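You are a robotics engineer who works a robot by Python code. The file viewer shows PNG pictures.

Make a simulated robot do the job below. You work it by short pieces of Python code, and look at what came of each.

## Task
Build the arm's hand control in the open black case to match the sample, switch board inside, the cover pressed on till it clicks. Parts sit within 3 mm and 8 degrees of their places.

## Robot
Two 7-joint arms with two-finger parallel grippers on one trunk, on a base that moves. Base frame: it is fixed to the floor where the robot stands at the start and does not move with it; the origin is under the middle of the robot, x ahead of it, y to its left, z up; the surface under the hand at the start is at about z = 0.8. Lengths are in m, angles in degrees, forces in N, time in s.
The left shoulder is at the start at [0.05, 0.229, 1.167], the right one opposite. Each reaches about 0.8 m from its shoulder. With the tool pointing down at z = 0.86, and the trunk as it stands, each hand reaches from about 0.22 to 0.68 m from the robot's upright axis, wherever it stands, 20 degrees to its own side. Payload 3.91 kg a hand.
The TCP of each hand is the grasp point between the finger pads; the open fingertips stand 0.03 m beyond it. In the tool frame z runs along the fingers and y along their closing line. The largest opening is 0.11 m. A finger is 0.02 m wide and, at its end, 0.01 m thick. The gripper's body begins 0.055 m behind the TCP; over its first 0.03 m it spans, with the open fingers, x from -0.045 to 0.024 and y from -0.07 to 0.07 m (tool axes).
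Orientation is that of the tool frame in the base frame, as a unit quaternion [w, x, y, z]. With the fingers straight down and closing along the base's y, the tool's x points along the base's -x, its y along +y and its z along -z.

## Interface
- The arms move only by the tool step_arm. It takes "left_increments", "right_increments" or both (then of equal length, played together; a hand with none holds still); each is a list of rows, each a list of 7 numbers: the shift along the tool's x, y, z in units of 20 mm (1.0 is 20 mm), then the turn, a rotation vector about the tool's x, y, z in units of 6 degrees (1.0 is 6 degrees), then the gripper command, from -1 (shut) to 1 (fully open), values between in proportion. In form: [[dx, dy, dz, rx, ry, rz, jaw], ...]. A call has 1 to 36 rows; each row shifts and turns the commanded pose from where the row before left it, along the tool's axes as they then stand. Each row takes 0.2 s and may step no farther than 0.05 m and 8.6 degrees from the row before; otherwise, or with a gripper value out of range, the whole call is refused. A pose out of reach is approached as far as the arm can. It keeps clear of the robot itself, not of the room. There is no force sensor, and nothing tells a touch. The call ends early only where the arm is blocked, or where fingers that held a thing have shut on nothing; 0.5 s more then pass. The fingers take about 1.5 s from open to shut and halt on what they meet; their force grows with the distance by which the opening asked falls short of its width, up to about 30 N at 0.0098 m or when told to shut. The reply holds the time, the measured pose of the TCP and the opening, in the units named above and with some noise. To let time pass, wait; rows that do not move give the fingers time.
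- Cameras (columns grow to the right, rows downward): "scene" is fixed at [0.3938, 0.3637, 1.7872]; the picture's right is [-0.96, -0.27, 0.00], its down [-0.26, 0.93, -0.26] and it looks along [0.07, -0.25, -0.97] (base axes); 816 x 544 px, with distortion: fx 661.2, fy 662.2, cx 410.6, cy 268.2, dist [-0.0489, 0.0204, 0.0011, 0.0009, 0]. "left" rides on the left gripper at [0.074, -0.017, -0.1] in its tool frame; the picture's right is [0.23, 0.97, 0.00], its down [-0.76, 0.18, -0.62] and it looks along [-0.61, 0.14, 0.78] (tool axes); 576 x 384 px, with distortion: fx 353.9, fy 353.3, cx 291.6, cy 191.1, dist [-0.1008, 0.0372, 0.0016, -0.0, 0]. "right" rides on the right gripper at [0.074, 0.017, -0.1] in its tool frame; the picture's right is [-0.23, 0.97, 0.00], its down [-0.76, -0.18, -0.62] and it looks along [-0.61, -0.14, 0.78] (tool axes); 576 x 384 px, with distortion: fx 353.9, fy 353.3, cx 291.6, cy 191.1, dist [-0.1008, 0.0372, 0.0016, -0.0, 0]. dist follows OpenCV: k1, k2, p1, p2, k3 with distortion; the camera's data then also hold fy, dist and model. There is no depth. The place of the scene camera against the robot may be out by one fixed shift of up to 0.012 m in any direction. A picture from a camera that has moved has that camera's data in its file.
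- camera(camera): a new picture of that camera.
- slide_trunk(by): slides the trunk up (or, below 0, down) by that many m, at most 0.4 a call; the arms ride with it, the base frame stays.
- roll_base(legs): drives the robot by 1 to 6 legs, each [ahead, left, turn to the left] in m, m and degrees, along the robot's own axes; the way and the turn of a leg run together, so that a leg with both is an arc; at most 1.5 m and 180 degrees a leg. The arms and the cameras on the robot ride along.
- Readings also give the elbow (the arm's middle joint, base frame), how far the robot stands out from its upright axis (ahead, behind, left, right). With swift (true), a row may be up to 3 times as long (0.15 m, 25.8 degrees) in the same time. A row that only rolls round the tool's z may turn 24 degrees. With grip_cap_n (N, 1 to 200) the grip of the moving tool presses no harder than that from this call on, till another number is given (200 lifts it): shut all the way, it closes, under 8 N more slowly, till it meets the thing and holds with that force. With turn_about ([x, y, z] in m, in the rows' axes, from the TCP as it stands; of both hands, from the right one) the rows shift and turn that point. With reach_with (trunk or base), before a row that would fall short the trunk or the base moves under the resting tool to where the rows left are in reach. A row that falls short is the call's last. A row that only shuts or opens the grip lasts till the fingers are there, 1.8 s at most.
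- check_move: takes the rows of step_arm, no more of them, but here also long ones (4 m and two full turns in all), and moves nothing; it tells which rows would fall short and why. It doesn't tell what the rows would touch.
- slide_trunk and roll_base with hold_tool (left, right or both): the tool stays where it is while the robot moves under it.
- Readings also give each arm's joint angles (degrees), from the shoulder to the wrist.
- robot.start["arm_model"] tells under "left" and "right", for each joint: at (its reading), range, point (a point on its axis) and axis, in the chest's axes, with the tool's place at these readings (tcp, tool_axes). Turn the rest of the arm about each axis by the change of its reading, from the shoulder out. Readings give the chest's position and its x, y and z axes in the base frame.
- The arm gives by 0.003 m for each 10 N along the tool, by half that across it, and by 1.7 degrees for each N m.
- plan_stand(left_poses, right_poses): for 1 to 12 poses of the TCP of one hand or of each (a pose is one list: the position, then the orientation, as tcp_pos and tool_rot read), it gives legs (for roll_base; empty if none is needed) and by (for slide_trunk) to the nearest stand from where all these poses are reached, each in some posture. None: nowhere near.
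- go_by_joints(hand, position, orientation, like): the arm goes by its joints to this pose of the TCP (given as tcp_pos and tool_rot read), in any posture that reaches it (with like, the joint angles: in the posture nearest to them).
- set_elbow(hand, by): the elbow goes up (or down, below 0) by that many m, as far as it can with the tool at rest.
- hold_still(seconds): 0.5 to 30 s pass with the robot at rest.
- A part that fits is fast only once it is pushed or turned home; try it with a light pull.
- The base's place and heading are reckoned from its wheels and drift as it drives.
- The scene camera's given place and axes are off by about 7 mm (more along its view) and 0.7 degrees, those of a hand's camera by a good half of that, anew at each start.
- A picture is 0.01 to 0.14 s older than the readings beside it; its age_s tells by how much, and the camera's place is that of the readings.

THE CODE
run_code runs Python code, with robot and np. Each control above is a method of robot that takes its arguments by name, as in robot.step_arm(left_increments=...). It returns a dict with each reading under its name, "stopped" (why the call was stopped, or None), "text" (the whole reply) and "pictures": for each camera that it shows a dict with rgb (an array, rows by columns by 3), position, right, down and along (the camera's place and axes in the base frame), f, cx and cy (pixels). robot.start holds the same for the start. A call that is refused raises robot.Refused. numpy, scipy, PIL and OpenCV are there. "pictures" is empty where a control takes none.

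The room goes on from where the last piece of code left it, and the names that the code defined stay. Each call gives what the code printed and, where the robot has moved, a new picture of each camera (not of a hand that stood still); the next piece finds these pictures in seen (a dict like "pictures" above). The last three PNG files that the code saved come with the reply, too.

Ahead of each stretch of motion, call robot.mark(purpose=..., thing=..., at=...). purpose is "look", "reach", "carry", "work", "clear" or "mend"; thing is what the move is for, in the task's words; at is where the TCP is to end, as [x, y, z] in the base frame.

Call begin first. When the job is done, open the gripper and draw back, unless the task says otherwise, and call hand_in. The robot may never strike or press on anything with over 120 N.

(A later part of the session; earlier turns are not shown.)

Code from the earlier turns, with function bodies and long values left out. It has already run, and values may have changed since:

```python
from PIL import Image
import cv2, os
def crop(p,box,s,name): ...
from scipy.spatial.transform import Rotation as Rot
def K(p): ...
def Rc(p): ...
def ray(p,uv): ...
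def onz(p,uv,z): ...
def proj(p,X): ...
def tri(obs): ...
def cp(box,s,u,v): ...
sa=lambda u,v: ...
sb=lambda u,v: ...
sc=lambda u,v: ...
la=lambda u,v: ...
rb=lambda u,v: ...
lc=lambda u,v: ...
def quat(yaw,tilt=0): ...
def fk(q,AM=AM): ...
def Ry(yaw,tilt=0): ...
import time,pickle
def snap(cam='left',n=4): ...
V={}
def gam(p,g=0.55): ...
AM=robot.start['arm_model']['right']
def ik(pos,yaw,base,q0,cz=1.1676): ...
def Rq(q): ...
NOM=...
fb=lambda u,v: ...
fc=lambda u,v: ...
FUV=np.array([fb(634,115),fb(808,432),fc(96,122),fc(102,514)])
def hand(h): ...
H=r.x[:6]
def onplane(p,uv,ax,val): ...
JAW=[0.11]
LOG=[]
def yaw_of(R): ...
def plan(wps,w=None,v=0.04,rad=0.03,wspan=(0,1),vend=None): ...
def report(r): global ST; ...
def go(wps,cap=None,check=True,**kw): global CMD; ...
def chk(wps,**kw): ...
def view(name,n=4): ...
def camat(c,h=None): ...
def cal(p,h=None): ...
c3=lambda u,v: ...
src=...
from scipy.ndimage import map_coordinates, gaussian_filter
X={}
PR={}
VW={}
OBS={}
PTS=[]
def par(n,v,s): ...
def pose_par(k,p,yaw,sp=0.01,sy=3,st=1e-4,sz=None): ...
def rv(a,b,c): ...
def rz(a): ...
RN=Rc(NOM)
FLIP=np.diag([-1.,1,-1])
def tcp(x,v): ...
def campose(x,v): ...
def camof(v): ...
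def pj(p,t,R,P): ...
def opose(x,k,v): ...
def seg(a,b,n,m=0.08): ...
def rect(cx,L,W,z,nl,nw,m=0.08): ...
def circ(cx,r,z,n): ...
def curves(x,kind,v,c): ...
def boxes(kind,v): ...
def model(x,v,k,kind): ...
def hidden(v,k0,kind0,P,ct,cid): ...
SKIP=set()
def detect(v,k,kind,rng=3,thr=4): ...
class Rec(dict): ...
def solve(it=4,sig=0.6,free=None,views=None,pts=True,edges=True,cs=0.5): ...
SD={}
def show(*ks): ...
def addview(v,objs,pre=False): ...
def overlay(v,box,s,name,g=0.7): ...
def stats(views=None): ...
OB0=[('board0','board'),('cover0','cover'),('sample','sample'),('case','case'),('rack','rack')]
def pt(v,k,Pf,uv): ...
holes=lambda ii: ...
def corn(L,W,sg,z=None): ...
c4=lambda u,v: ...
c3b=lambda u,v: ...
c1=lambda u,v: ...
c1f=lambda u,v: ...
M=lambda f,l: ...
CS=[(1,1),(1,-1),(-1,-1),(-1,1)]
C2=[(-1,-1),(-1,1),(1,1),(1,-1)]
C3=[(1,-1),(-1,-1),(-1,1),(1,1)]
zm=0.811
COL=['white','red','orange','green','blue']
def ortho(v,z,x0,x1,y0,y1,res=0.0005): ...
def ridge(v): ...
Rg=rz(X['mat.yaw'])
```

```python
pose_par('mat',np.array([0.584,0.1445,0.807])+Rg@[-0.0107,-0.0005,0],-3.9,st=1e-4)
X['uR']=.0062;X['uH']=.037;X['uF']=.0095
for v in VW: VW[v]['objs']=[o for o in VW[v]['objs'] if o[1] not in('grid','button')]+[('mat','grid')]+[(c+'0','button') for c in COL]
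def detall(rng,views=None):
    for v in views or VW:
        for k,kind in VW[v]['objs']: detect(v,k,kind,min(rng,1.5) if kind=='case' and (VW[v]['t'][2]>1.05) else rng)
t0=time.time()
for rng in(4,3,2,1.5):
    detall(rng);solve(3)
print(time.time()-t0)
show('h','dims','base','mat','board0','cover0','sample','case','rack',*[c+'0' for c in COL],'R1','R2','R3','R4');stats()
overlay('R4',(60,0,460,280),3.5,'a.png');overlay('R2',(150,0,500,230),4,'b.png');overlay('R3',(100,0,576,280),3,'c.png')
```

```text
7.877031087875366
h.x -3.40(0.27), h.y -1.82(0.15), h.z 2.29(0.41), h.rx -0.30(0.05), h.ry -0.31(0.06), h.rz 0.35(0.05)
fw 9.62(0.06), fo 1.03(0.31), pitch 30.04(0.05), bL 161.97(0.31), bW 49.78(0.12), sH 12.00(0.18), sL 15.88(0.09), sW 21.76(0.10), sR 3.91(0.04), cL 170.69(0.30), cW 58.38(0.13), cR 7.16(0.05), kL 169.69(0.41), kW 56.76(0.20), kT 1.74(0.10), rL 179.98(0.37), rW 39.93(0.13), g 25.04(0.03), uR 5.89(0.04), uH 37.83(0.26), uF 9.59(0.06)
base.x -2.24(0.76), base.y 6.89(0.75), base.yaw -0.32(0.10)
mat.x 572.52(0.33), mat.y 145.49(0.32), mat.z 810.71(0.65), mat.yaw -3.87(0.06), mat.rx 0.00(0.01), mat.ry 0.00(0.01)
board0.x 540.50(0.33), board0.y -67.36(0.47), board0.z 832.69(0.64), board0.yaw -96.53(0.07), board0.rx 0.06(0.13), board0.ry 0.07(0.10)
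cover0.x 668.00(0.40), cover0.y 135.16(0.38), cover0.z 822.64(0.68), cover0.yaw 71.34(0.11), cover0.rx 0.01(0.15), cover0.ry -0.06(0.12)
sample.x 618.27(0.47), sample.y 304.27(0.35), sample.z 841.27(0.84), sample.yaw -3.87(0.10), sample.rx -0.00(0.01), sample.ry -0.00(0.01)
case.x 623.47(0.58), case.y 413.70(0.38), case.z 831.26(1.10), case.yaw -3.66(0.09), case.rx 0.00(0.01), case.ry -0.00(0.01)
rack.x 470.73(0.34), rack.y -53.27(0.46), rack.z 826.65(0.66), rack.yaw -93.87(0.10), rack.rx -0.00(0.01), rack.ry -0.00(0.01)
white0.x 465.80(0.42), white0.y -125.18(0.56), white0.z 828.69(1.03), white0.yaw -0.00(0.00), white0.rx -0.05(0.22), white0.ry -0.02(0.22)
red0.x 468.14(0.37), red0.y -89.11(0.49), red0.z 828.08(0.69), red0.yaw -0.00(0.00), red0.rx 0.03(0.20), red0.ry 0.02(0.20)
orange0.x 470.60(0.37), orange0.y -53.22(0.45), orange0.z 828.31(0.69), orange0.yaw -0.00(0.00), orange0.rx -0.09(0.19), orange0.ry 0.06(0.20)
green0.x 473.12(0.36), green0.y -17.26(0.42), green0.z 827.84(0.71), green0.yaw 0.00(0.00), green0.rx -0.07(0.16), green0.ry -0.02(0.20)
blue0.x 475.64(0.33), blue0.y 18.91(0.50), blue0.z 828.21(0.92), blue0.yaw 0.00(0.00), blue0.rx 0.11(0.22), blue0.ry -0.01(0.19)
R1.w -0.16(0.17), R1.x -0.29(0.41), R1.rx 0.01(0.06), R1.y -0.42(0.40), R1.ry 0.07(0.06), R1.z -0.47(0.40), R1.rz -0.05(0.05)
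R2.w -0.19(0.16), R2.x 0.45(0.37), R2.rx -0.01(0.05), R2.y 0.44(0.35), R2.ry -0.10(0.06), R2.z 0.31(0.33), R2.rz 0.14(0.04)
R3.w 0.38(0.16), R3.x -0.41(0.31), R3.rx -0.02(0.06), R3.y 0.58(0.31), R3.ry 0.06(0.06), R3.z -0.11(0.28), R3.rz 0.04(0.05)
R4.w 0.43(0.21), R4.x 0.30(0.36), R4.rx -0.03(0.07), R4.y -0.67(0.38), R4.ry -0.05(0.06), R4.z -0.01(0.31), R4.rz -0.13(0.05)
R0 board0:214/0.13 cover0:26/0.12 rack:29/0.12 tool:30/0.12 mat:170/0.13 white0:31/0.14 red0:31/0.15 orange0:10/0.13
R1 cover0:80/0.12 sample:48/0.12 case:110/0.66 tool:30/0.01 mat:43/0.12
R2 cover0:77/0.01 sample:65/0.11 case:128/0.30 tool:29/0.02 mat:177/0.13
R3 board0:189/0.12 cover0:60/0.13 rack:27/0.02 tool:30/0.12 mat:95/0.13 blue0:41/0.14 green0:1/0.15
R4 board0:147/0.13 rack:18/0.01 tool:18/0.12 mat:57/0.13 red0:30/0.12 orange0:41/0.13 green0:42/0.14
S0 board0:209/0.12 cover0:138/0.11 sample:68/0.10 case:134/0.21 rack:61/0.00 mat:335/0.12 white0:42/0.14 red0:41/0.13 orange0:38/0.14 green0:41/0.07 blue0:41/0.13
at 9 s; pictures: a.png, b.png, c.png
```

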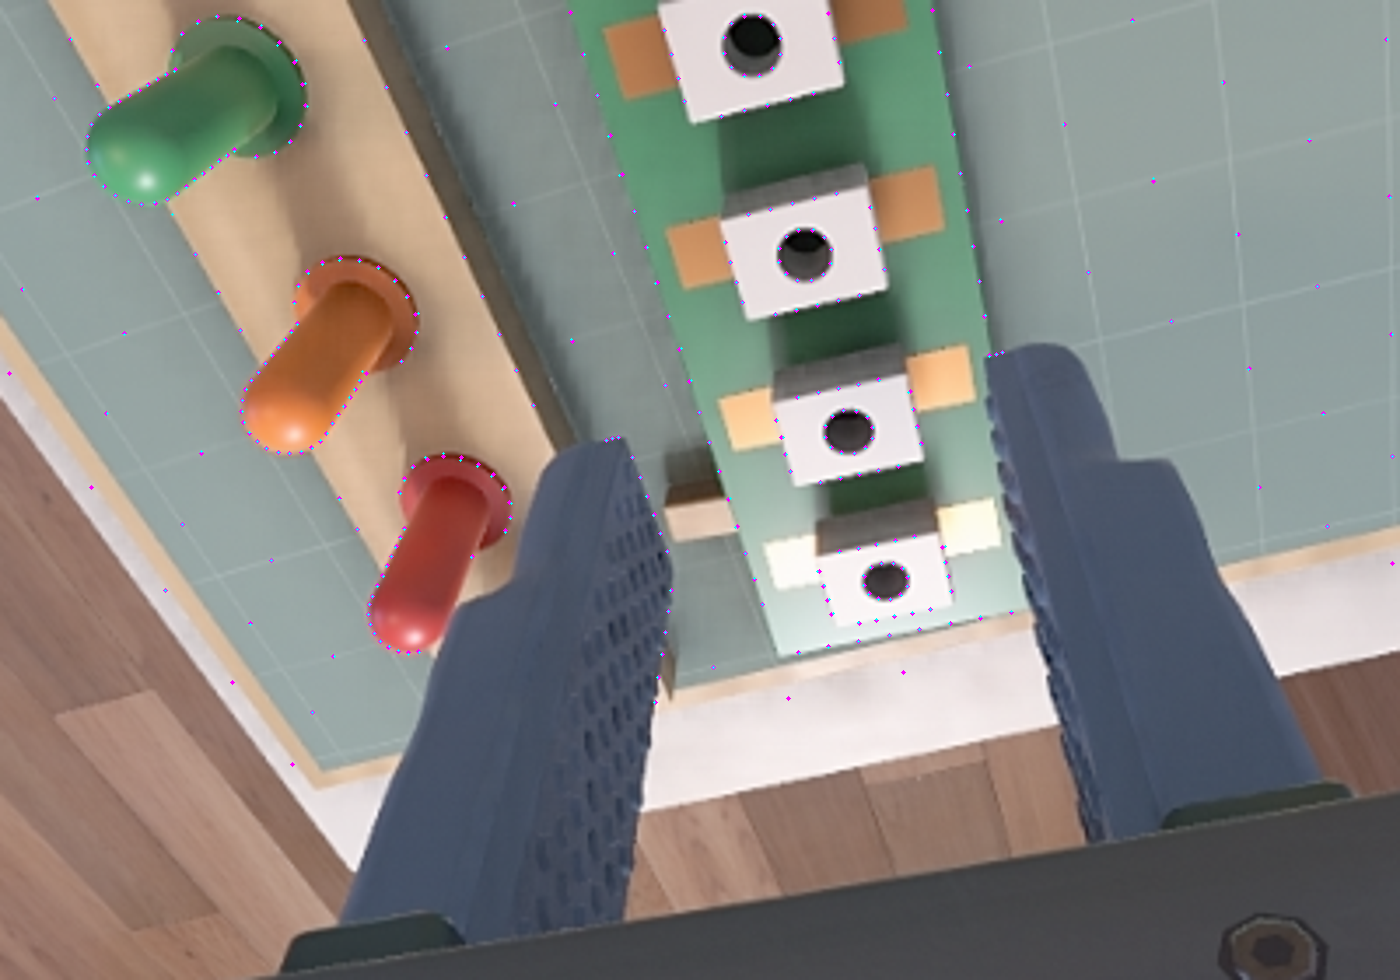

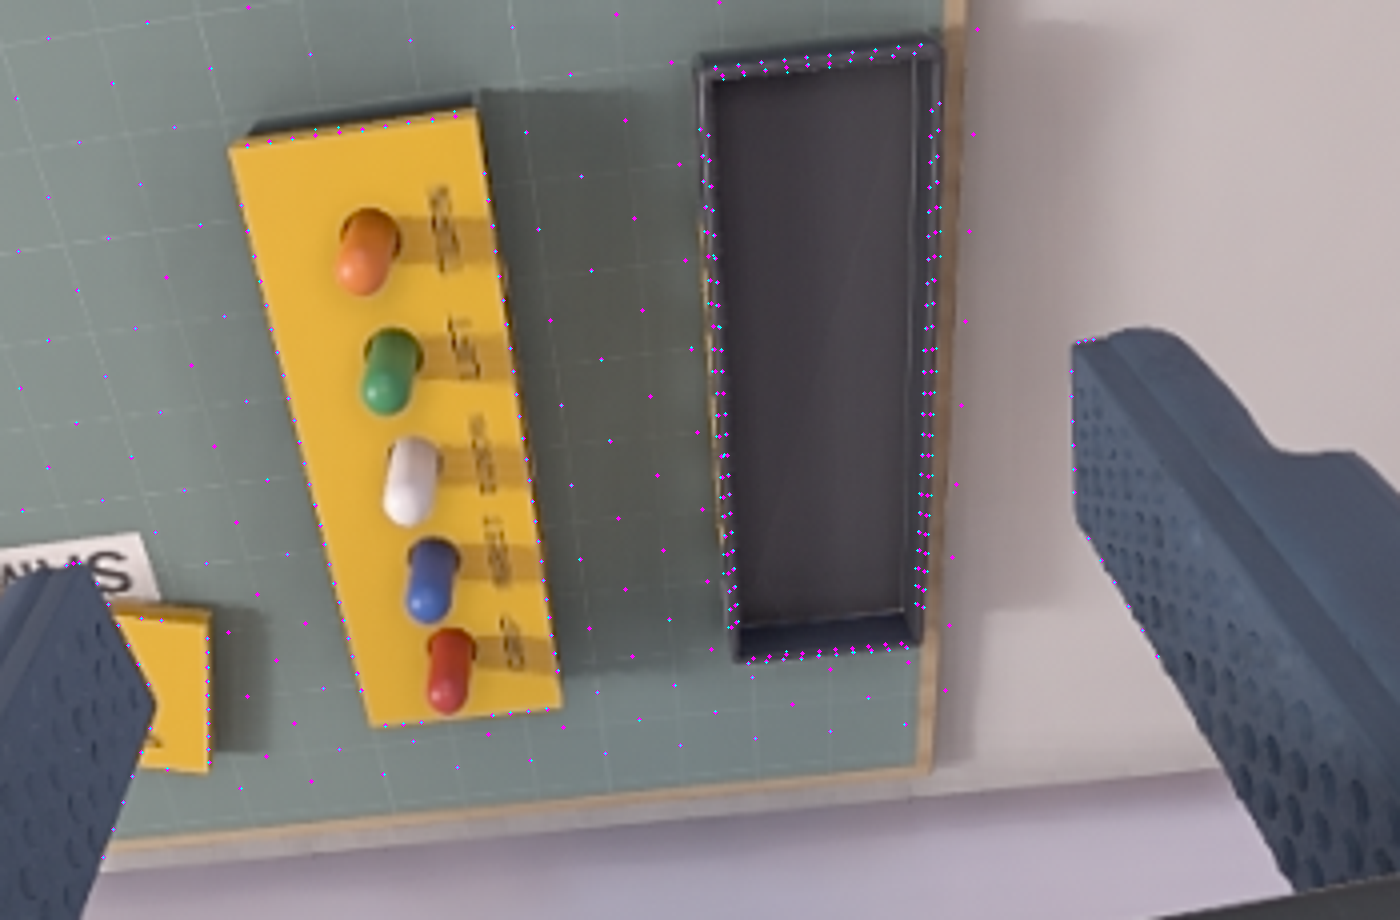

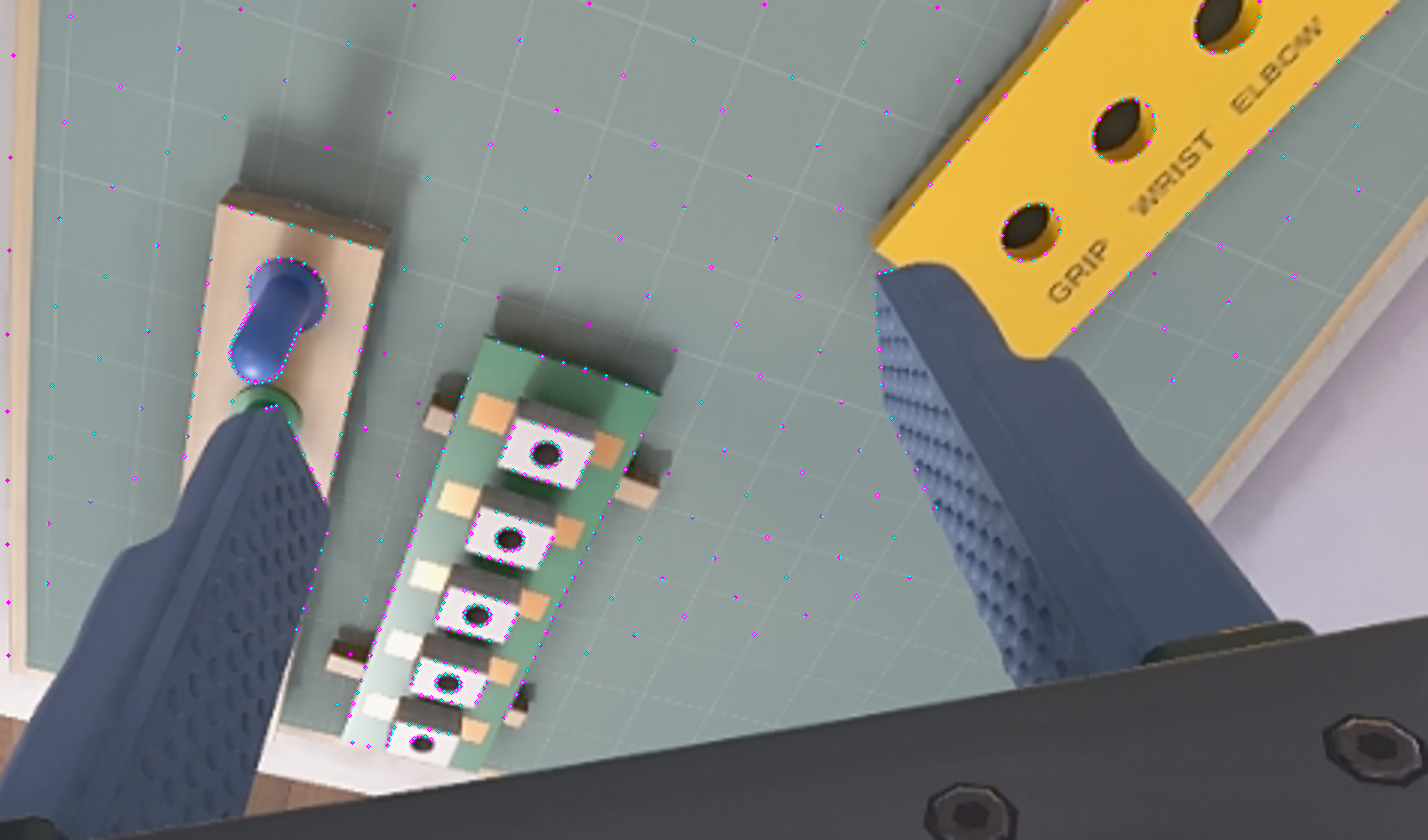

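```python
PR['fo']=(0.001,0.0005);PR['g']=(0.025,0.00003);PR['pitch']=(0.03,0.00003)
go([[0.5410,-0.0670,0.885,-96.6],[0.5410,-0.0670,0.8545,-96.6]],w=0.034,v=0.02)
def grip(w,cap=None):
    a={} if cap is None else dict(grip_cap_n=cap)
    r=robot.step_arm(right_increments=[[0,0,0,0,0,0,float(w/0.055-1)]],**a);JAW[0]=w;report(r);return r
view('R5')
STATIC=[('sample','sample'),('case','case'),('rack','rack'),('mat','grid')]
OB={'board':'board0','cover':'cover0',**{c:c+'0' for c in COL}}
def objs(): return STATIC+[(k,n if n in('board','cover') else 'button') for n,k in OB.items()]
def fitview(v,free=(),rngs=(4,2.5,1.5),full=True):
    if v not in VW: addview(v,objs())
    for rng in rngs: detall(rng,[v]);solve(3,free=[v,*free],views=[v] if not free else None)
    if full: solve(3)
    t,R=tcp(X,v);c=V[v].get('cmd')
    if c is not None: print(v,'fit tcp',t,'err mm',((t-c[:3])*1000).round(2),'deg',np.degrees(Rot.from_matrix(R@Ry(c[3]).T).as_rotvec()).round(2))
    stats([v])
def intool(k,v):
    t,R=tcp(X,v);R=R@FLIP;a,B=opose(X,k,v);M_=R.T@B;e=Rot.from_matrix(M_).as_euler('ZYX',degrees=True);return R.T@(a-t),e
fitview('R5');print(intool('board0','R5'));show('h','board0')
overlay('R5',(150,0,450,280),3.5,'a.png')
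```

```text
t 10.9 cmd [  0.541   -0.067    0.8545 -96.6   ] err mm [ 1.1 -0.8 -0.9] deg [ 0.01  0.16 -0.29] w 0.0341 stop None
   q [96.3, 109.9, -117.4, 105.3, -98.1, 70.0, -60.7] elbow [0.2746, -0.1566, 1.1502] chest [0.0852, 0.3377, 1.1682]
R5 cam-based tcp err mm [-0.3 -2.8 -0.2] [ 0.05  0.09 -0.31]
R5 fit tcp [ 0.5414 -0.0683  0.8535] err mm [ 0.37 -1.29 -0.97] deg [ 0.1   0.11 -0.21]
R5 rack:19/0.04 mat:19/0.29 board0:85/0.45 red0:7/0.64 orange0:24/0.82 green0:12/0.84 tool:18/0.12
(array([-0.0011, -0.0011, -0.0199]), array([ 0.283 , -0.0545,  0.2221]))
h.x -3.08(0.25), h.y -1.78(0.14), h.z 1.62(0.37), h.rx -0.30(0.04), h.ry -0.29(0.05), h.rz 0.32(0.05)
board0.x 540.39(0.27), board0.y -67.08(0.32), board0.z 833.69(0.48), board0.yaw -96.53(0.06), board0.rx 0.10(0.12), board0.ry 0.03(0.09)
at 11 s; pictures: scene, right, a.png
```

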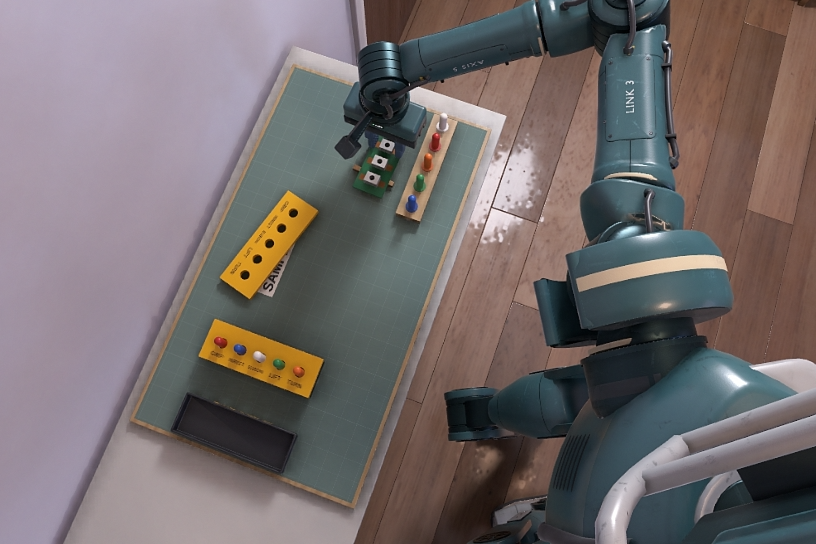

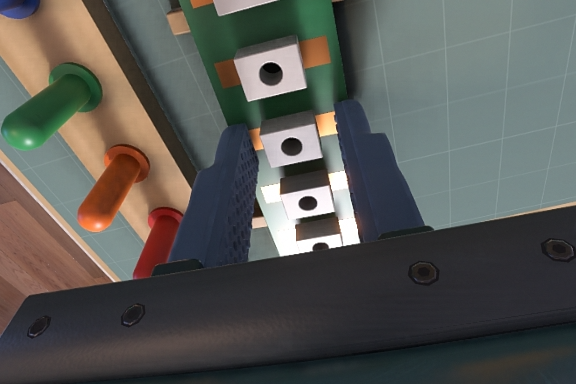

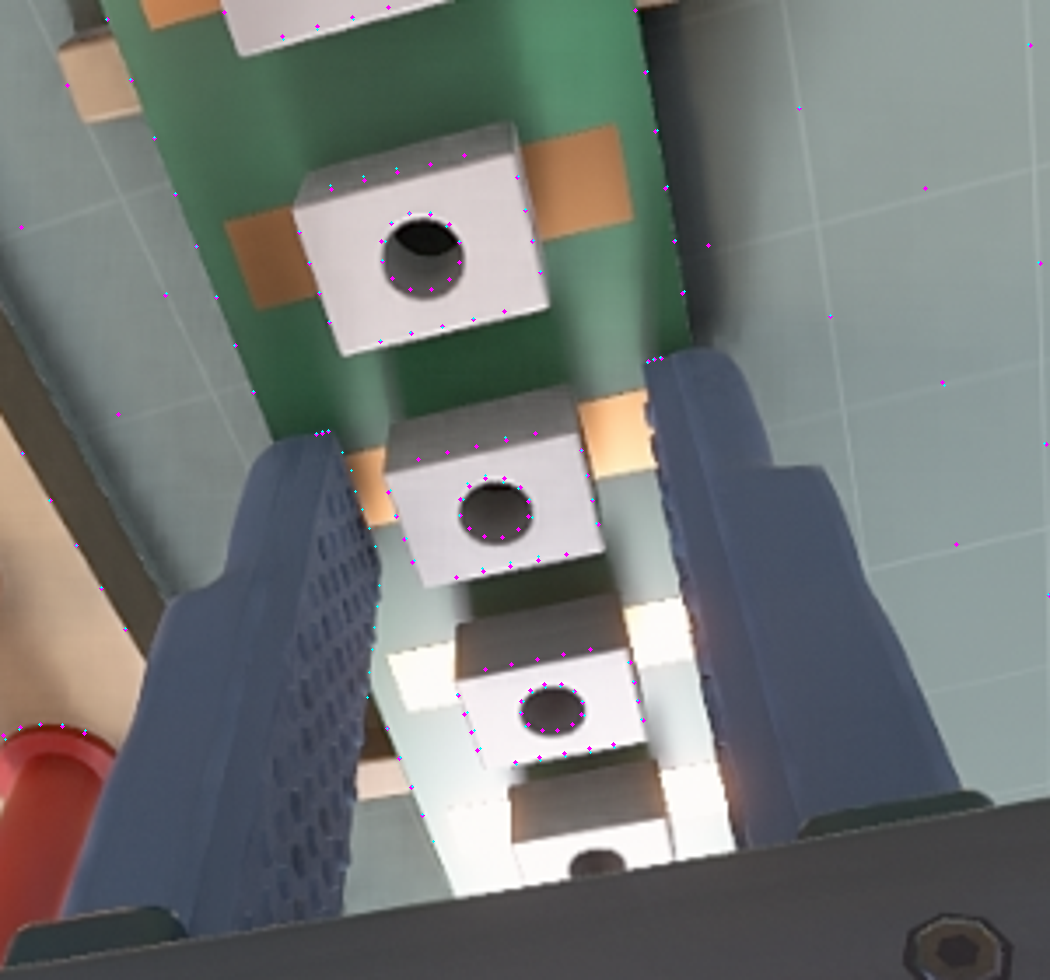

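```python
def fitview(v,free=(),rngs=(8,6,4,2.5,1.5),full=True):
    if v not in VW: addview(v,objs())
    for rng in rngs: detall(rng,[v]);solve(4,free=[v,*free],views=[v] if not free else [u for u in VW if u==v or any(k in free for k,_ in VW[u]['objs'])],cs=max(0.5,rng/2.5))
    if full: solve(3)
    t,R=tcp(X,v);c=V[v].get('cmd')
    if c is not None: print(v,'fit tcp',t,'err mm',((t-c[:3])*1000).round(2),'deg',np.degrees(Rot.from_matrix(R@Ry(c[3]).T).as_rotvec()).round(2))
    stats([v])
fitview('R5');detall(1.5);solve(3);stats();print(intool('board0','R5'));show('h','dims','board0','mat','R3','R4','R5')
overlay('R5',(150,0,450,280),3.5,'a.png')
for c,s in LOG:
    t,R,_=fk(s['right_joint angles'],AM);Bc=np.array(s['chest axes']).T;B_=rz(np.radians(25.12))
    print(((B_@t+[0.0846,0.3357,1.1675]-c[:3])*1000).round(1),np.degrees(Rot.from_matrix(B_@R@Ry(c[3]).T).as_rotvec()).round(2),s['chest position'],np.degrees(Rot.from_matrix(Bc@B_.T).as_rotvec()).round(2),s['trunk travel left (down, up)'])
```

```text
R5 fit tcp [ 0.5414 -0.0677  0.8535] err mm [ 0.44 -0.67 -0.96] deg [ 0.05  0.1  -0.24]
R5 rack:19/0.04 mat:28/0.28 board0:113/0.24 red0:13/0.27 orange0:41/0.12 green0:37/0.21 blue0:4/0.40 tool:12/0.23
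R0 board0:214/0.13 cover0:27/0.12 rack:29/0.11 tool:30/0.10 mat:172/0.13 white0:30/0.14 red0:31/0.16 orange0:10/0.15
R1 cover0:80/0.11 sample:48/0.11 case:111/0.50 tool:30/0.10 mat:45/0.12
R2 cover0:78/0.01 sample:65/0.12 case:133/0.28 tool:29/0.01 mat:177/0.13
R3 board0:184/0.12 cover0:60/0.13 rack:27/0.02 tool:12/0.06 mat:94/0.13 blue0:41/0.15 green0:1/0.03
R4 board0:146/0.12 rack:18/0.02 tool:6/0.07 mat:57/0.14 red0:30/0.24 orange0:41/0.13 green0:42/0.12
S0 board0:209/0.13 cover0:138/0.12 sample:68/0.12 case:134/0.28 rack:61/0.01 mat:336/0.12 white0:42/0.15 red0:41/0.09 orange0:38/0.20 green0:41/0.13 blue0:41/0.13
R5 rack:19/0.01 mat:28/0.23 board0:113/0.25 red0:13/0.13 orange0:41/0.13 green0:37/0.15 blue0:4/0.29 tool:6/0.27
(array([-0.0001, -0.0011, -0.0202]), array([ 0.288 , -0.0077,  0.2012]))
h.x -3.19(0.28), h.y -1.81(0.15), h.z 1.87(0.44), h.rx -0.31(0.04), h.ry -0.30(0.05), h.rz 0.33(0.05)
fw 9.65(0.06), fo 1.27(0.36), pitch 30.01(0.02), bL 161.85(0.24), bW 49.81(0.10), sH 12.03(0.16), sL 15.76(0.06), sW 21.67(0.07), sR 3.99(0.03), cL 170.56(0.24), cW 58.36(0.12), cR 7.16(0.05), kL 169.32(0.38), kW 56.49(0.19), kT 1.63(0.09), rL 179.82(0.31), rW 39.92(0.10), g 25.02(0.02), uR 5.90(0.02), uH 37.88(0.17), uF 9.64(0.04)
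board0.x 540.38(0.27), board0.y -67.43(0.34), board0.z 833.35(0.53), board0.yaw -96.55(0.07), board0.rx 0.11(0.12), board0.ry 0.04(0.09)
mat.x 572.34(0.28), mat.y 145.27(0.30), mat.z 811.39(0.54), mat.yaw -3.87(0.05), mat.rx 0.00(0.01), mat.ry 0.00(0.01)
R3.w 0.22(0.23), R3.x -0.46(0.28), R3.rx -0.03(0.06), R3.y 0.17(0.28), R3.ry 0.06(0.06), R3.z -0.01(0.25), R3.rz 0.03(0.04)
R4.w -0.00(0.30), R4.x 0.13(0.30), R4.rx -0.05(0.06), R4.y -0.97(0.28), R4.ry -0.03(0.05), R4.z 0.15(0.25), R4.rz -0.15(0.04)
R5.w -0.00(0.30), R5.x 0.11(0.29), R5.rx 0.03(0.06), R5.y 1.19(0.27), R5.ry -0.04(0.06), R5.z -0.40(0.26), R5.rz 0.06(0.05)
[-0.4 -1.  -0.9] [ 0.25  0.2  -0.12] [0.084, 0.3359, 1.1666] [0.   0.   0.02] [-0.387, 0.116]
[ 0.5 -0.7  0.6] [ 0.37  0.01 -0.14] [0.0846, 0.3353, 1.1657] [0.   0.   0.03] [-0.387, 0.116]
[-0.7 -0.4 -3.2] [0.07 0.2  0.23] [0.0849, 0.3359, 1.1688] [0.   0.   0.02] [-0.387, 0.116]
[ 0.4 -0.8 -1.4] [-0.02  0.05 -0.23] [0.0852, 0.3377, 1.1682] [ 0.   -0.    0.02] [-0.387, 0.116]
at 11 s; pictures: a.png
```

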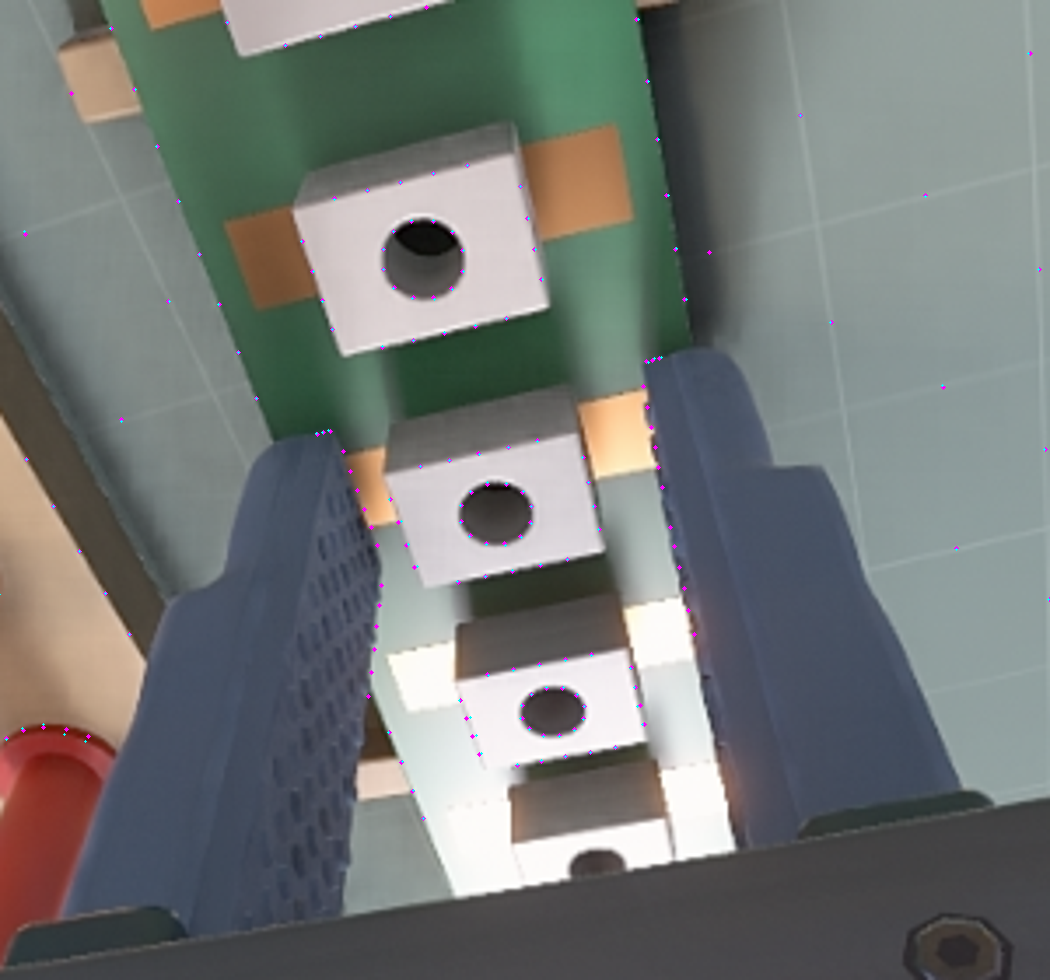

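```python
src=src.replace("if k==k0 and kind=='fing': infl=-0.0007","if k==k0 and kind=='fing': continue")
src=src.replace("R=Rot.from_matrix([R1,R2]).mean().as_matrix();VW[v]=dict(cam='right',t=(t1+t2)/2,","t3,R3=(fkw(s) if not pre else ((t1+t2)/2,R1));R=Rot.from_matrix([R1,R2,R3]).mean().as_matrix();VW[v]=dict(cam='right',t=.3*(t1+t2)+.4*t3,")
def fkw(s):
    t,R,_=fk(s['right_joint angles'],AM);B_=rz(np.radians(25.14));return B_@t+[0.0846,0.3358,1.1675],B_@R
def reload(): exec(src.replace("X={};PR={};VW={};OBS={};PTS=[]","").replace("SKIP=set()","").replace("SD={}\n",""),globals())
reload()
for v in('R1','R2','R3','R4','R5'):
    t,R=tcp(X,v);addview(v,[o for o in VW[v]['objs'] if o[0]!='tool'])
    for a,d,e in zip('xyz',t-VW[v]['t'],Rot.from_matrix(R@VW[v]['R'].T).as_rotvec()): X[v+'.'+a]=d;X[v+'.r'+a]=e
detall(1.5);solve(4);show('h','dims','case','sample','mat')
grip(0.0)
view('R6')
pose_par('Hboard',[0,0,-0.0202],0,sp=0.002,sy=1,st=0.02);OB['board']='Hboard'
fitview('R6',free=['Hboard']);show('Hboard')
chk([[0.541,-0.067,0.935,-96.6],[0.6235,0.4137,0.935,-3.8],[0.6235,0.4137,0.88,-3.8]])
overlay('R6',(150,0,450,280),3.5,'a.png')
```

```text
h.x -3.06(0.25), h.y -1.79(0.14), h.z 1.62(0.37), h.rx -0.31(0.04), h.ry -0.30(0.05), h.rz 0.33(0.05)
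fw 9.68(0.05), fo 1.57(0.26), pitch 30.01(0.02), bL 161.83(0.24), bW 49.80(0.10), sH 12.05(0.16), sL 15.77(0.06), sW 21.66(0.07), sR 4.00(0.03), cL 170.51(0.24), cW 58.34(0.12), cR 7.15(0.05), kL 169.23(0.38), kW 56.41(0.19), kT 1.62(0.09), rL 179.84(0.31), rW 39.92(0.10), g 25.02(0.02), uR 5.90(0.02), uH 38.27(0.17), uF 9.67(0.04)
case.x 622.70(0.54), case.y 413.28(0.32), case.z 833.38(1.02), case.yaw -3.70(0.08), case.rx 0.00(0.01), case.ry -0.00(0.01)
sample.x 618.08(0.42), sample.y 304.12(0.32), sample.z 841.84(0.75), sample.yaw -3.87(0.10), sample.rx -0.00(0.01), sample.ry -0.00(0.01)
mat.x 572.30(0.28), mat.y 145.47(0.28), mat.z 811.46(0.49), mat.yaw -3.86(0.05), mat.rx 0.00(0.01), mat.ry 0.00(0.01)
t 11.7 cmd [  0.541   -0.067    0.8545 -96.6   ] err mm [ 1.1 -0.8 -0.8] deg [ 0.01  0.16 -0.29] w 0.0214 stop None
   q [96.3, 109.9, -117.4, 105.3, -98.1, 70.0, -60.7] elbow [0.2746, -0.1566, 1.1502] chest [0.0852, 0.3377, 1.1682]
R6 cam-based tcp err mm [-0.3 -2.8 -0.1] [ 0.04  0.07 -0.3 ]
R6 fit tcp [ 0.5415 -0.0678  0.8534] err mm [ 0.45 -0.75 -1.13] deg [ 0.04  0.08 -0.24]
R6 rack:21/0.05 mat:32/0.24 Hboard:99/0.20 red0:9/0.06 orange0:40/0.15 green0:24/0.12 blue0:4/0.26 tool:10/0.11
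Hboard.x -0.37(0.22), Hboard.y -0.03(0.07), Hboard.z -19.63(0.40), Hboard.yaw -0.00(0.11), Hboard.rx 0.01(0.27), Hboard.ry 0.16(0.22)
18 every row is in reach
at 12 s; pictures: scene, right, a.png
```

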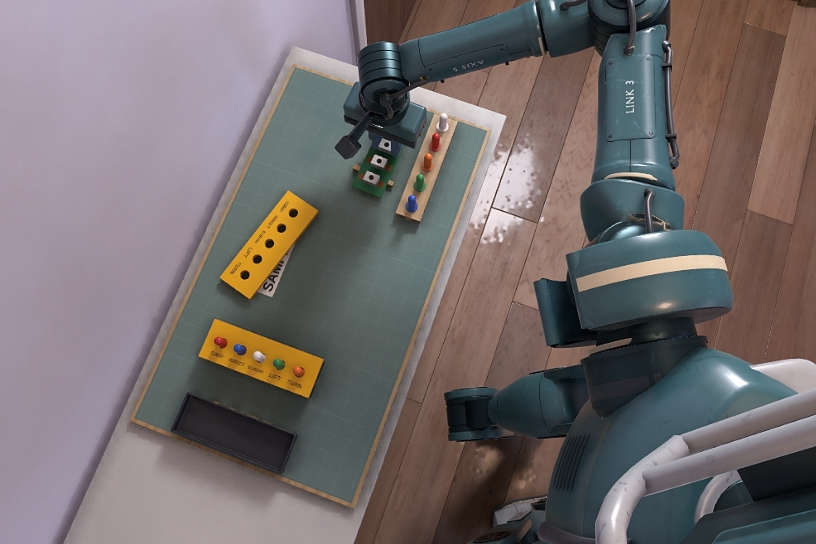

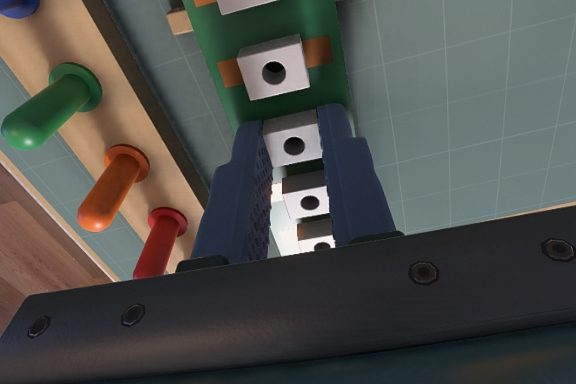

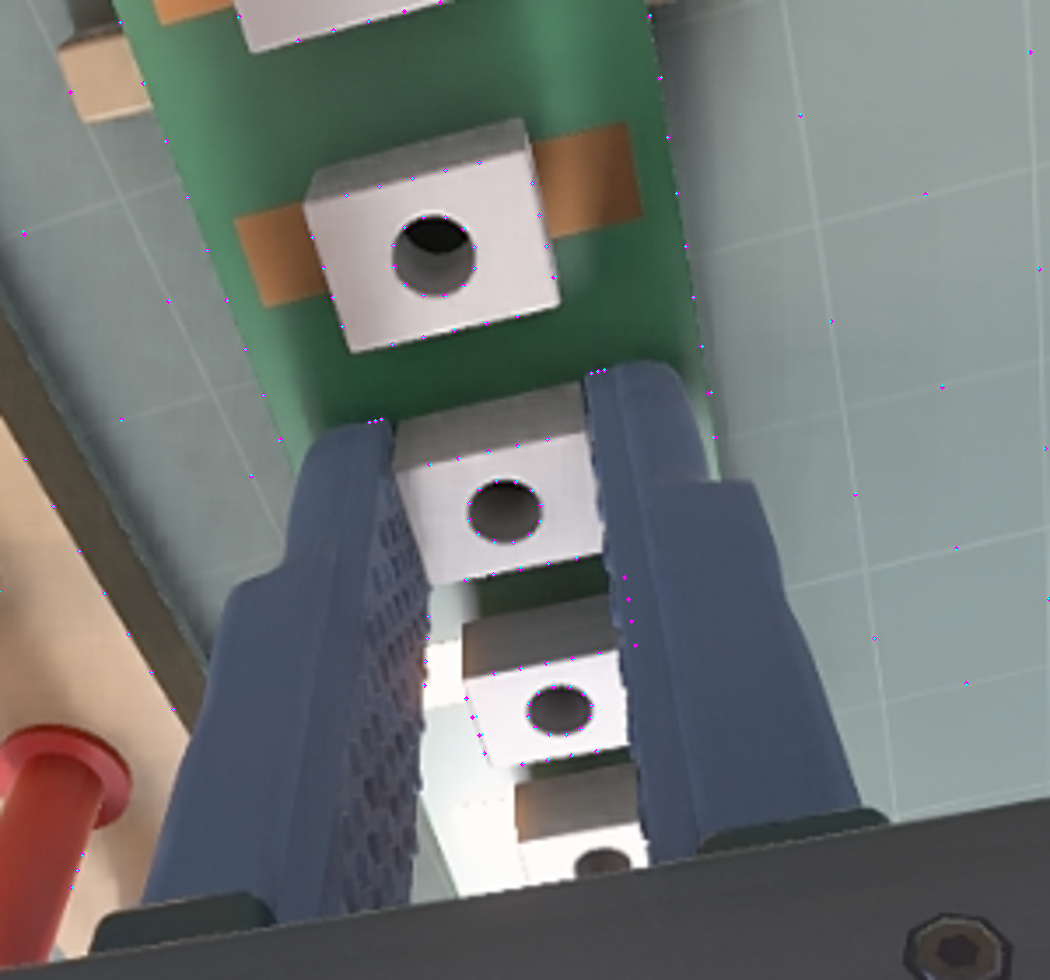

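```python
robot.mark(purpose='carry',thing='switch board',at=[0.623,0.413,0.848])
go([[0.541,-0.067,0.94,-96.6],[0.572,0.32,0.96,-4]],rad=0.04);view('R7')
fitview('R7');show('h','Hboard','case','sample','dims')
overlay('R7',(300,0,576,260),4,'a.png',0.55);crop(gam(V['R7'],0.55),(300,0,576,260),4,'b.png')
```

```text
t 15.4 cmd [ 0.572  0.32   0.96  -4.   ] err mm [ 0.5  2.2 -1.3] deg [ 0.11 -0.23 -0.01] w 0.0214 stop None
   q [96.1, 51.9, -101.0, 109.6, -88.8, 82.9, -93.5] elbow [0.5129, 0.0277, 1.1859] chest [0.0852, 0.3377, 1.1681]
R7 cam-based tcp err mm [ 0.7  1.1 -1. ] [-0.03 -0.28  0.07]
R7 fit tcp [0.5718 0.3203 0.9591] err mm [-0.2   0.29 -0.89] deg [ 0.   -0.24 -0.03]
R7 case:98/0.46 mat:99/0.13 Hboard:99/0.19 cover0:116/0.10 tool:10/0.11
h.x -2.95(0.21), h.y -1.77(0.12), h.z 1.40(0.32), h.rx -0.31(0.04), h.ry -0.29(0.05), h.rz 0.33(0.04)
Hboard.x -0.45(0.20), Hboard.y -0.08(0.06), Hboard.z -19.67(0.37), Hboard.yaw 0.01(0.08), Hboard.rx 0.22(0.21), Hboard.ry -0.01(0.18)
case.x 622.48(0.44), case.y 413.44(0.28), case.z 834.63(0.73), case.yaw -3.73(0.07), case.rx -0.00(0.01), case.ry 0.00(0.01)
sample.x 618.17(0.37), sample.y 304.30(0.28), sample.z 842.25(0.68), sample.yaw -3.88(0.09), sample.rx -0.00(0.01), sample.ry -0.00(0.01)
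fw 9.70(0.05), fo 1.71(0.21), pitch 30.01(0.02), bL 161.86(0.24), bW 49.82(0.09), sH 12.06(0.16), sL 15.76(0.05), sW 21.70(0.06), sR 4.04(0.02), cL 170.51(0.22), cW 58.33(0.12), cR 7.16(0.05), kL 168.83(0.33), kW 56.10(0.15), kT 1.56(0.07), rL 179.91(0.31), rW 39.93(0.09), g 25.03(0.02), uR 5.91(0.02), uH 38.52(0.15), uF 9.70(0.04)
at 15 s; pictures: scene, right, a.png, b.png
```

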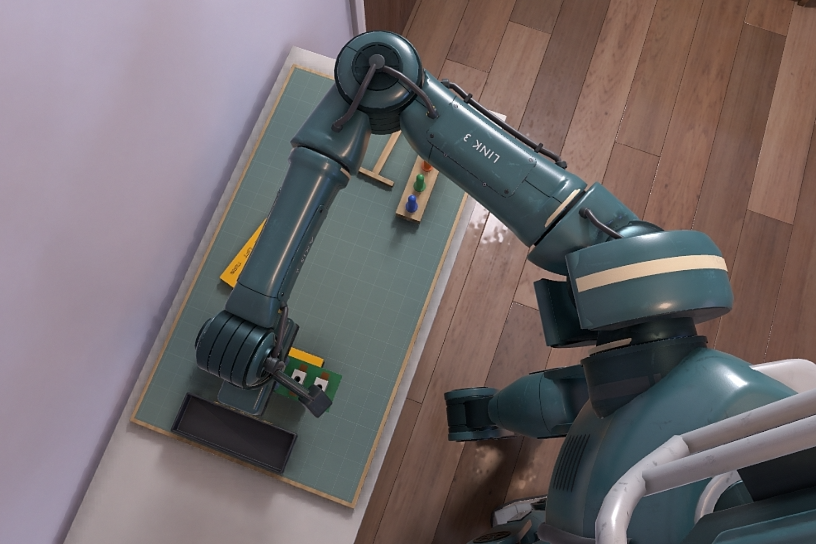

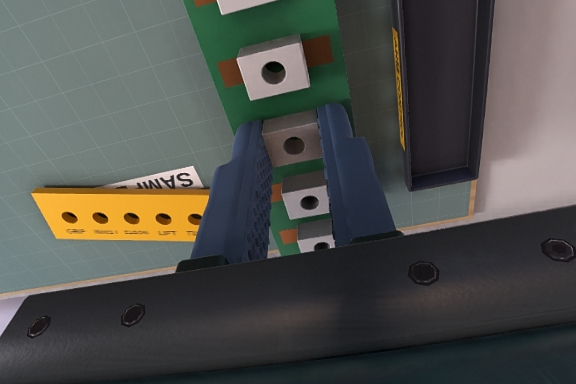

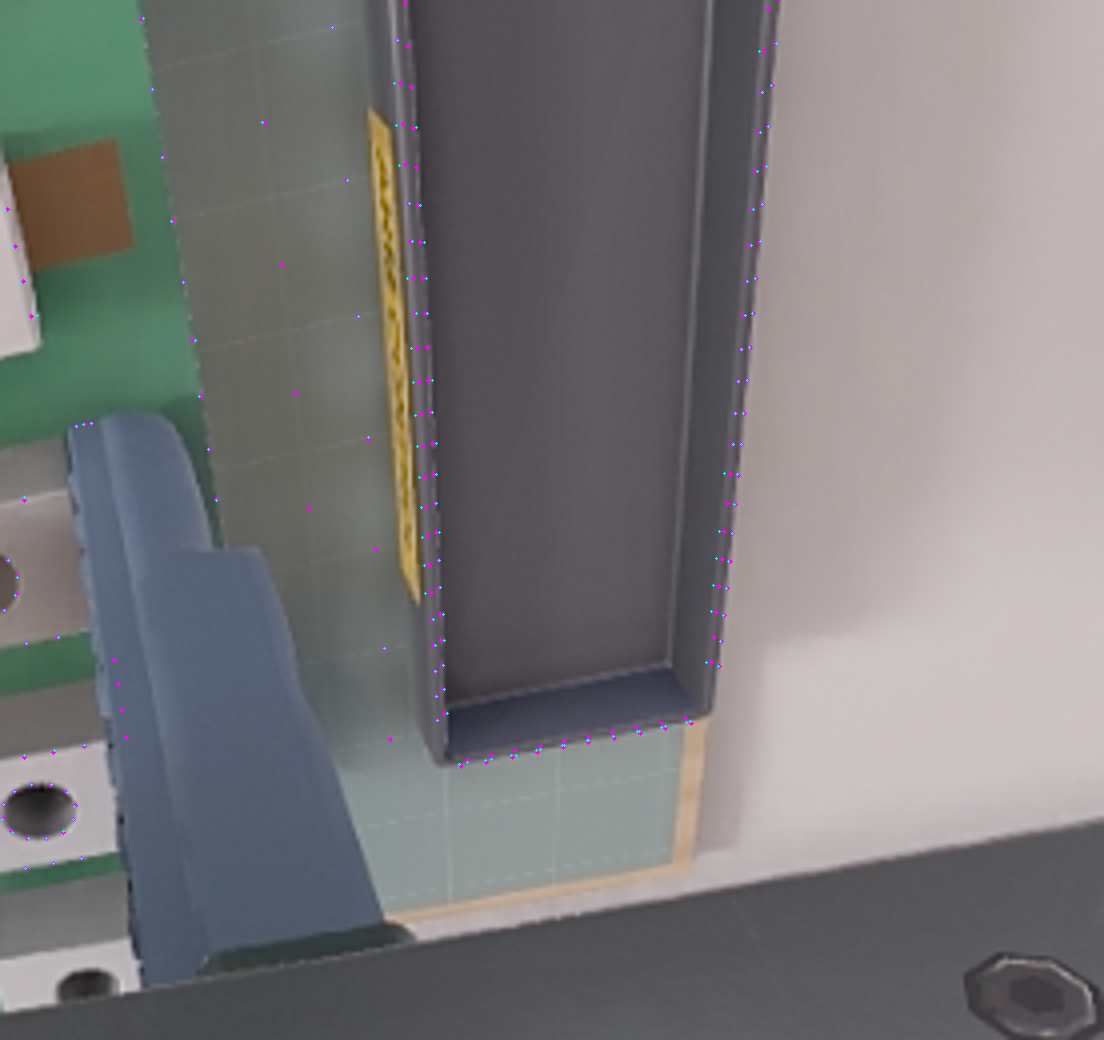

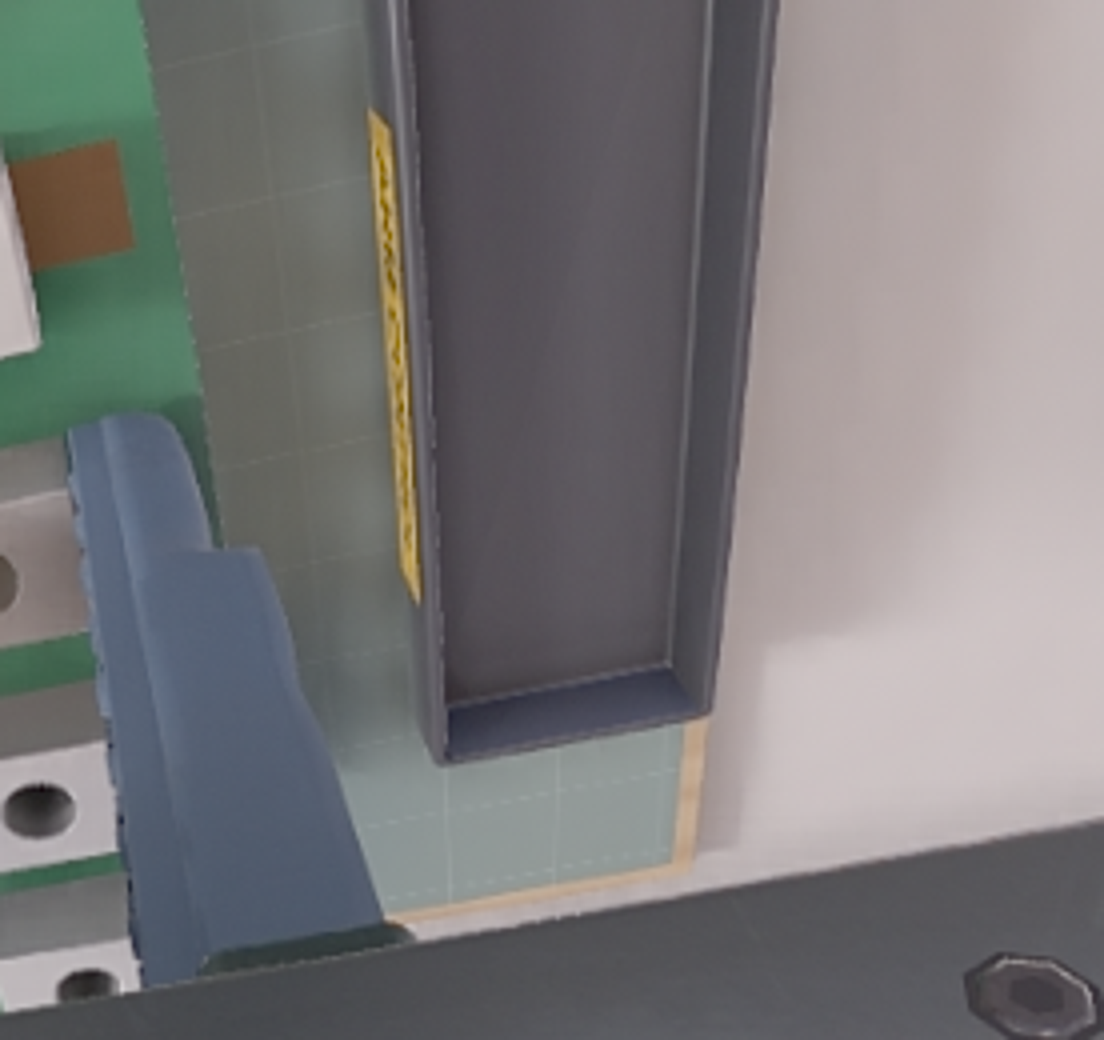

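```python
old="""    if kind=='case': return rect(0,x['kL'],x['kW'],0,24,10)+rect(0,x['kL']-2*x['kT'],x['kW']-2*x['kT'],0,24,10)
"""
new="""    if kind=='case':
        r=x['kr'];h=x['case.z']-x['mat.z'];T=x['kT'];o=[];outs=np.array([[0,-1,0],[1,0,0],[0,1,0],[-1,0,0.]]);zz=np.array([0,0,1.])
        for rc,sg,sz in((rect(0,x['kL']-2*r,x['kW']-2*r,-r,24,10),1,1),(rect(0,x['kL']-2*r,x['kW']-2*r,-h+r,24,10),1,-1),(rect(0,x['kL']-2*T+2*r,x['kW']-2*T+2*r,-r,24,10),-1,1)):
            for (p,t),out in zip(rc,outs):
                n=np.cross(t[0],c-p[0]);n/=np.linalg.norm(n);o.append((p+r*n*np.sign(n@(sg*out)),t))
        return o
    if kind=='crease':
        return rect(0,x['kL']-2*x['kT']-2*x['kc'],x['kW']-2*x['kT']-2*x['kc'],-x['kD'],12,4,0.15)
"""
assert old in src;src=src.replace(old,new)
src=src.replace("""    if kind=='fing' and VW""","""    if kind=='case':
        to,Ro=opose(X,k,v);c_=Ro.T@(ct-to);loc=(P-to)@Ro;face=np.array([-c_[1]-X['kW']/2,c_[0]-X['kL']/2,c_[1]-X['kW']/2,-c_[0]-X['kL']/2])[cid%4]
        ok&=np.where(cid<4,face<0,face>0)&~(((cid==0)|(cid==4))&(abs(loc[:,0])<0.056))
    if kind=='fing' and VW""")
src=src.replace("al=np.array([-1,0,1.]) if kind!='grid' else","al=np.array([-1,0,1.]) if kind not in('grid','crease') else").replace("    if kind=='grid': g=I.mean(-1)","    if kind in('grid','crease'): g=I.mean(-1)")
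src=src.replace("    if k=='tool': return tcp(x,v)\n","    if k=='tool': return tcp(x,v)\n    k=k.rstrip('_')\n").replace("infl=-0.0002 if k==k0 else","infl=-0.001 if kind=='case' and kind0 in('case','crease') else -0.0002 if k==k0 else")
src=src.replace("+[([0,0,-2*h+.001],[l,w,.001])]","+[([0,0,-2*h],[l,w,.0012])]")
reload()
par('kr',0.0009,0.0002);par('kc',0,0.0005);par('kD',0.02,0.004);par('kT',0.0025,0.0005);par('kL',0.1705,0.002);par('kW',0.0583,0.002)
PTS[:]=[o for o in PTS if o['k'] not in('case','tool')]
STATIC.append(('case_','crease'))
for v in VW:
    if ('case_','crease') not in VW[v]['objs']: VW[v]['objs'].append(('case_','crease'))
def detall(rng,views=None):
    for v in views or VW:
        for k,kind in VW[v]['objs']: detect(v,k,kind,rng,thr=2.5 if kind=='case' else 4)
for rng in(2.5,2,1.5): detall(rng);solve(3)
show('h','Hboard','case','sample','mat','dims');stats(['R1','R2','R7','S0'])
for v in('S0','R1','R2','R7'):
    for k in('case','case_'):
        o=OBS.get((v,k))
        if o: print(v,k,{int(c):(int((o['cid']==c).sum()),round(float(np.median(o['res'][o['cid']==c])),2)) for c in sorted(set(o['cid']))})
overlay('R7',(370,0,520,210),5,'a.png',0.55);overlay('R2',(300,0,410,180),6,'b.png',0.55);overlay('S0',(160,380,310,485),8,'c.png',0.55)
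```

```text
h.x -2.99(0.22), h.y -1.73(0.12), h.z 1.43(0.33), h.rx -0.30(0.04), h.ry -0.30(0.05), h.rz 0.34(0.04)
Hboard.x -0.40(0.21), Hboard.y -0.10(0.06), Hboard.z -19.76(0.38), Hboard.yaw -0.02(0.08), Hboard.rx 0.15(0.21), Hboard.ry -0.07(0.18)
case.x 623.50(0.42), case.y 413.41(0.29), case.z 834.12(0.74), case.yaw -3.70(0.09), case.rx 0.00(0.01), case.ry 0.00(0.01)
sample.x 618.36(0.37), sample.y 304.12(0.28), sample.z 841.90(0.69), sample.yaw -3.88(0.09), sample.rx -0.00(0.01), sample.ry -0.00(0.01)
mat.x 572.48(0.23), mat.y 145.47(0.24), mat.z 811.56(0.43), mat.yaw -3.89(0.05), mat.rx -0.00(0.01), mat.ry 0.00(0.01)
fw 9.69(0.05), fo 1.67(0.22), pitch 30.01(0.02), bL 161.89(0.24), bW 49.82(0.09), sH 12.06(0.16), sL 15.77(0.05), sW 21.73(0.06), sR 4.04(0.02), cL 170.57(0.22), cW 58.35(0.12), cR 7.17(0.05), kL 168.35(0.40), kW 57.03(0.24), kT 1.76(0.17), rL 179.87(0.31), rW 39.94(0.09), g 25.03(0.02), uR 5.91(0.02), uH 37.92(0.43), uF 9.68(0.09), kr 0.90(0.20), kc 0.26(0.23), kD 19.23(0.57)
R1 cover0:80/0.06 sample:48/0.10 case:38/0.32 tool:30/0.06 mat:45/0.12 case_:15/0.48
R2 cover0:78/0.06 sample:65/0.12 case:84/0.31 tool:29/0.03 mat:176/0.12 case_:15/0.35
R7 case:56/0.42 mat:99/0.13 Hboard:99/0.16 cover0:116/0.12 tool:10/0.12 case_:15/0.13
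S0 board0:209/0.13 cover0:138/0.12 sample:68/0.09 case:81/0.24 rack:61/0.01 mat:337/0.12 white0:42/0.22 red0:28/0.12 orange0:28/0.12 green0:27/0.12 blue0:41/0.12 case_:23/0.74
S0 case {1: (10, -0.36), 2: (21, 0.22), 4: (6, 0.32), 7: (10, 0.18), 8: (24, 0.18), 11: (10, -0.3)}
S0 case_ {0: (8, -0.8), 1: (4, 0.44), 2: (11, 0.74)}
R1 case {0: (4, 0.59), 1: (10, -0.08), 2: (24, 0.42)}
R1 case_ {1: (4, 0.08), 2: (11, -0.72)}
R2 case {1: (10, 0.14), 2: (24, -0.57), 4: (6, 0.26), 7: (10, -0.01), 8: (24, -0.01), 11: (10, 0.07)}
R2 case_ {1: (3, -0.16), 2: (12, 0.42)}
R7 case {1: (10, 0.19), 2: (20, -0.07), 4: (4, 1.37), 8: (22, -1.01)}
R7 case_ {1: (4, -0.87), 2: (11, -0.07)}
at 15 s; pictures: a.png, b.png, c.png
```

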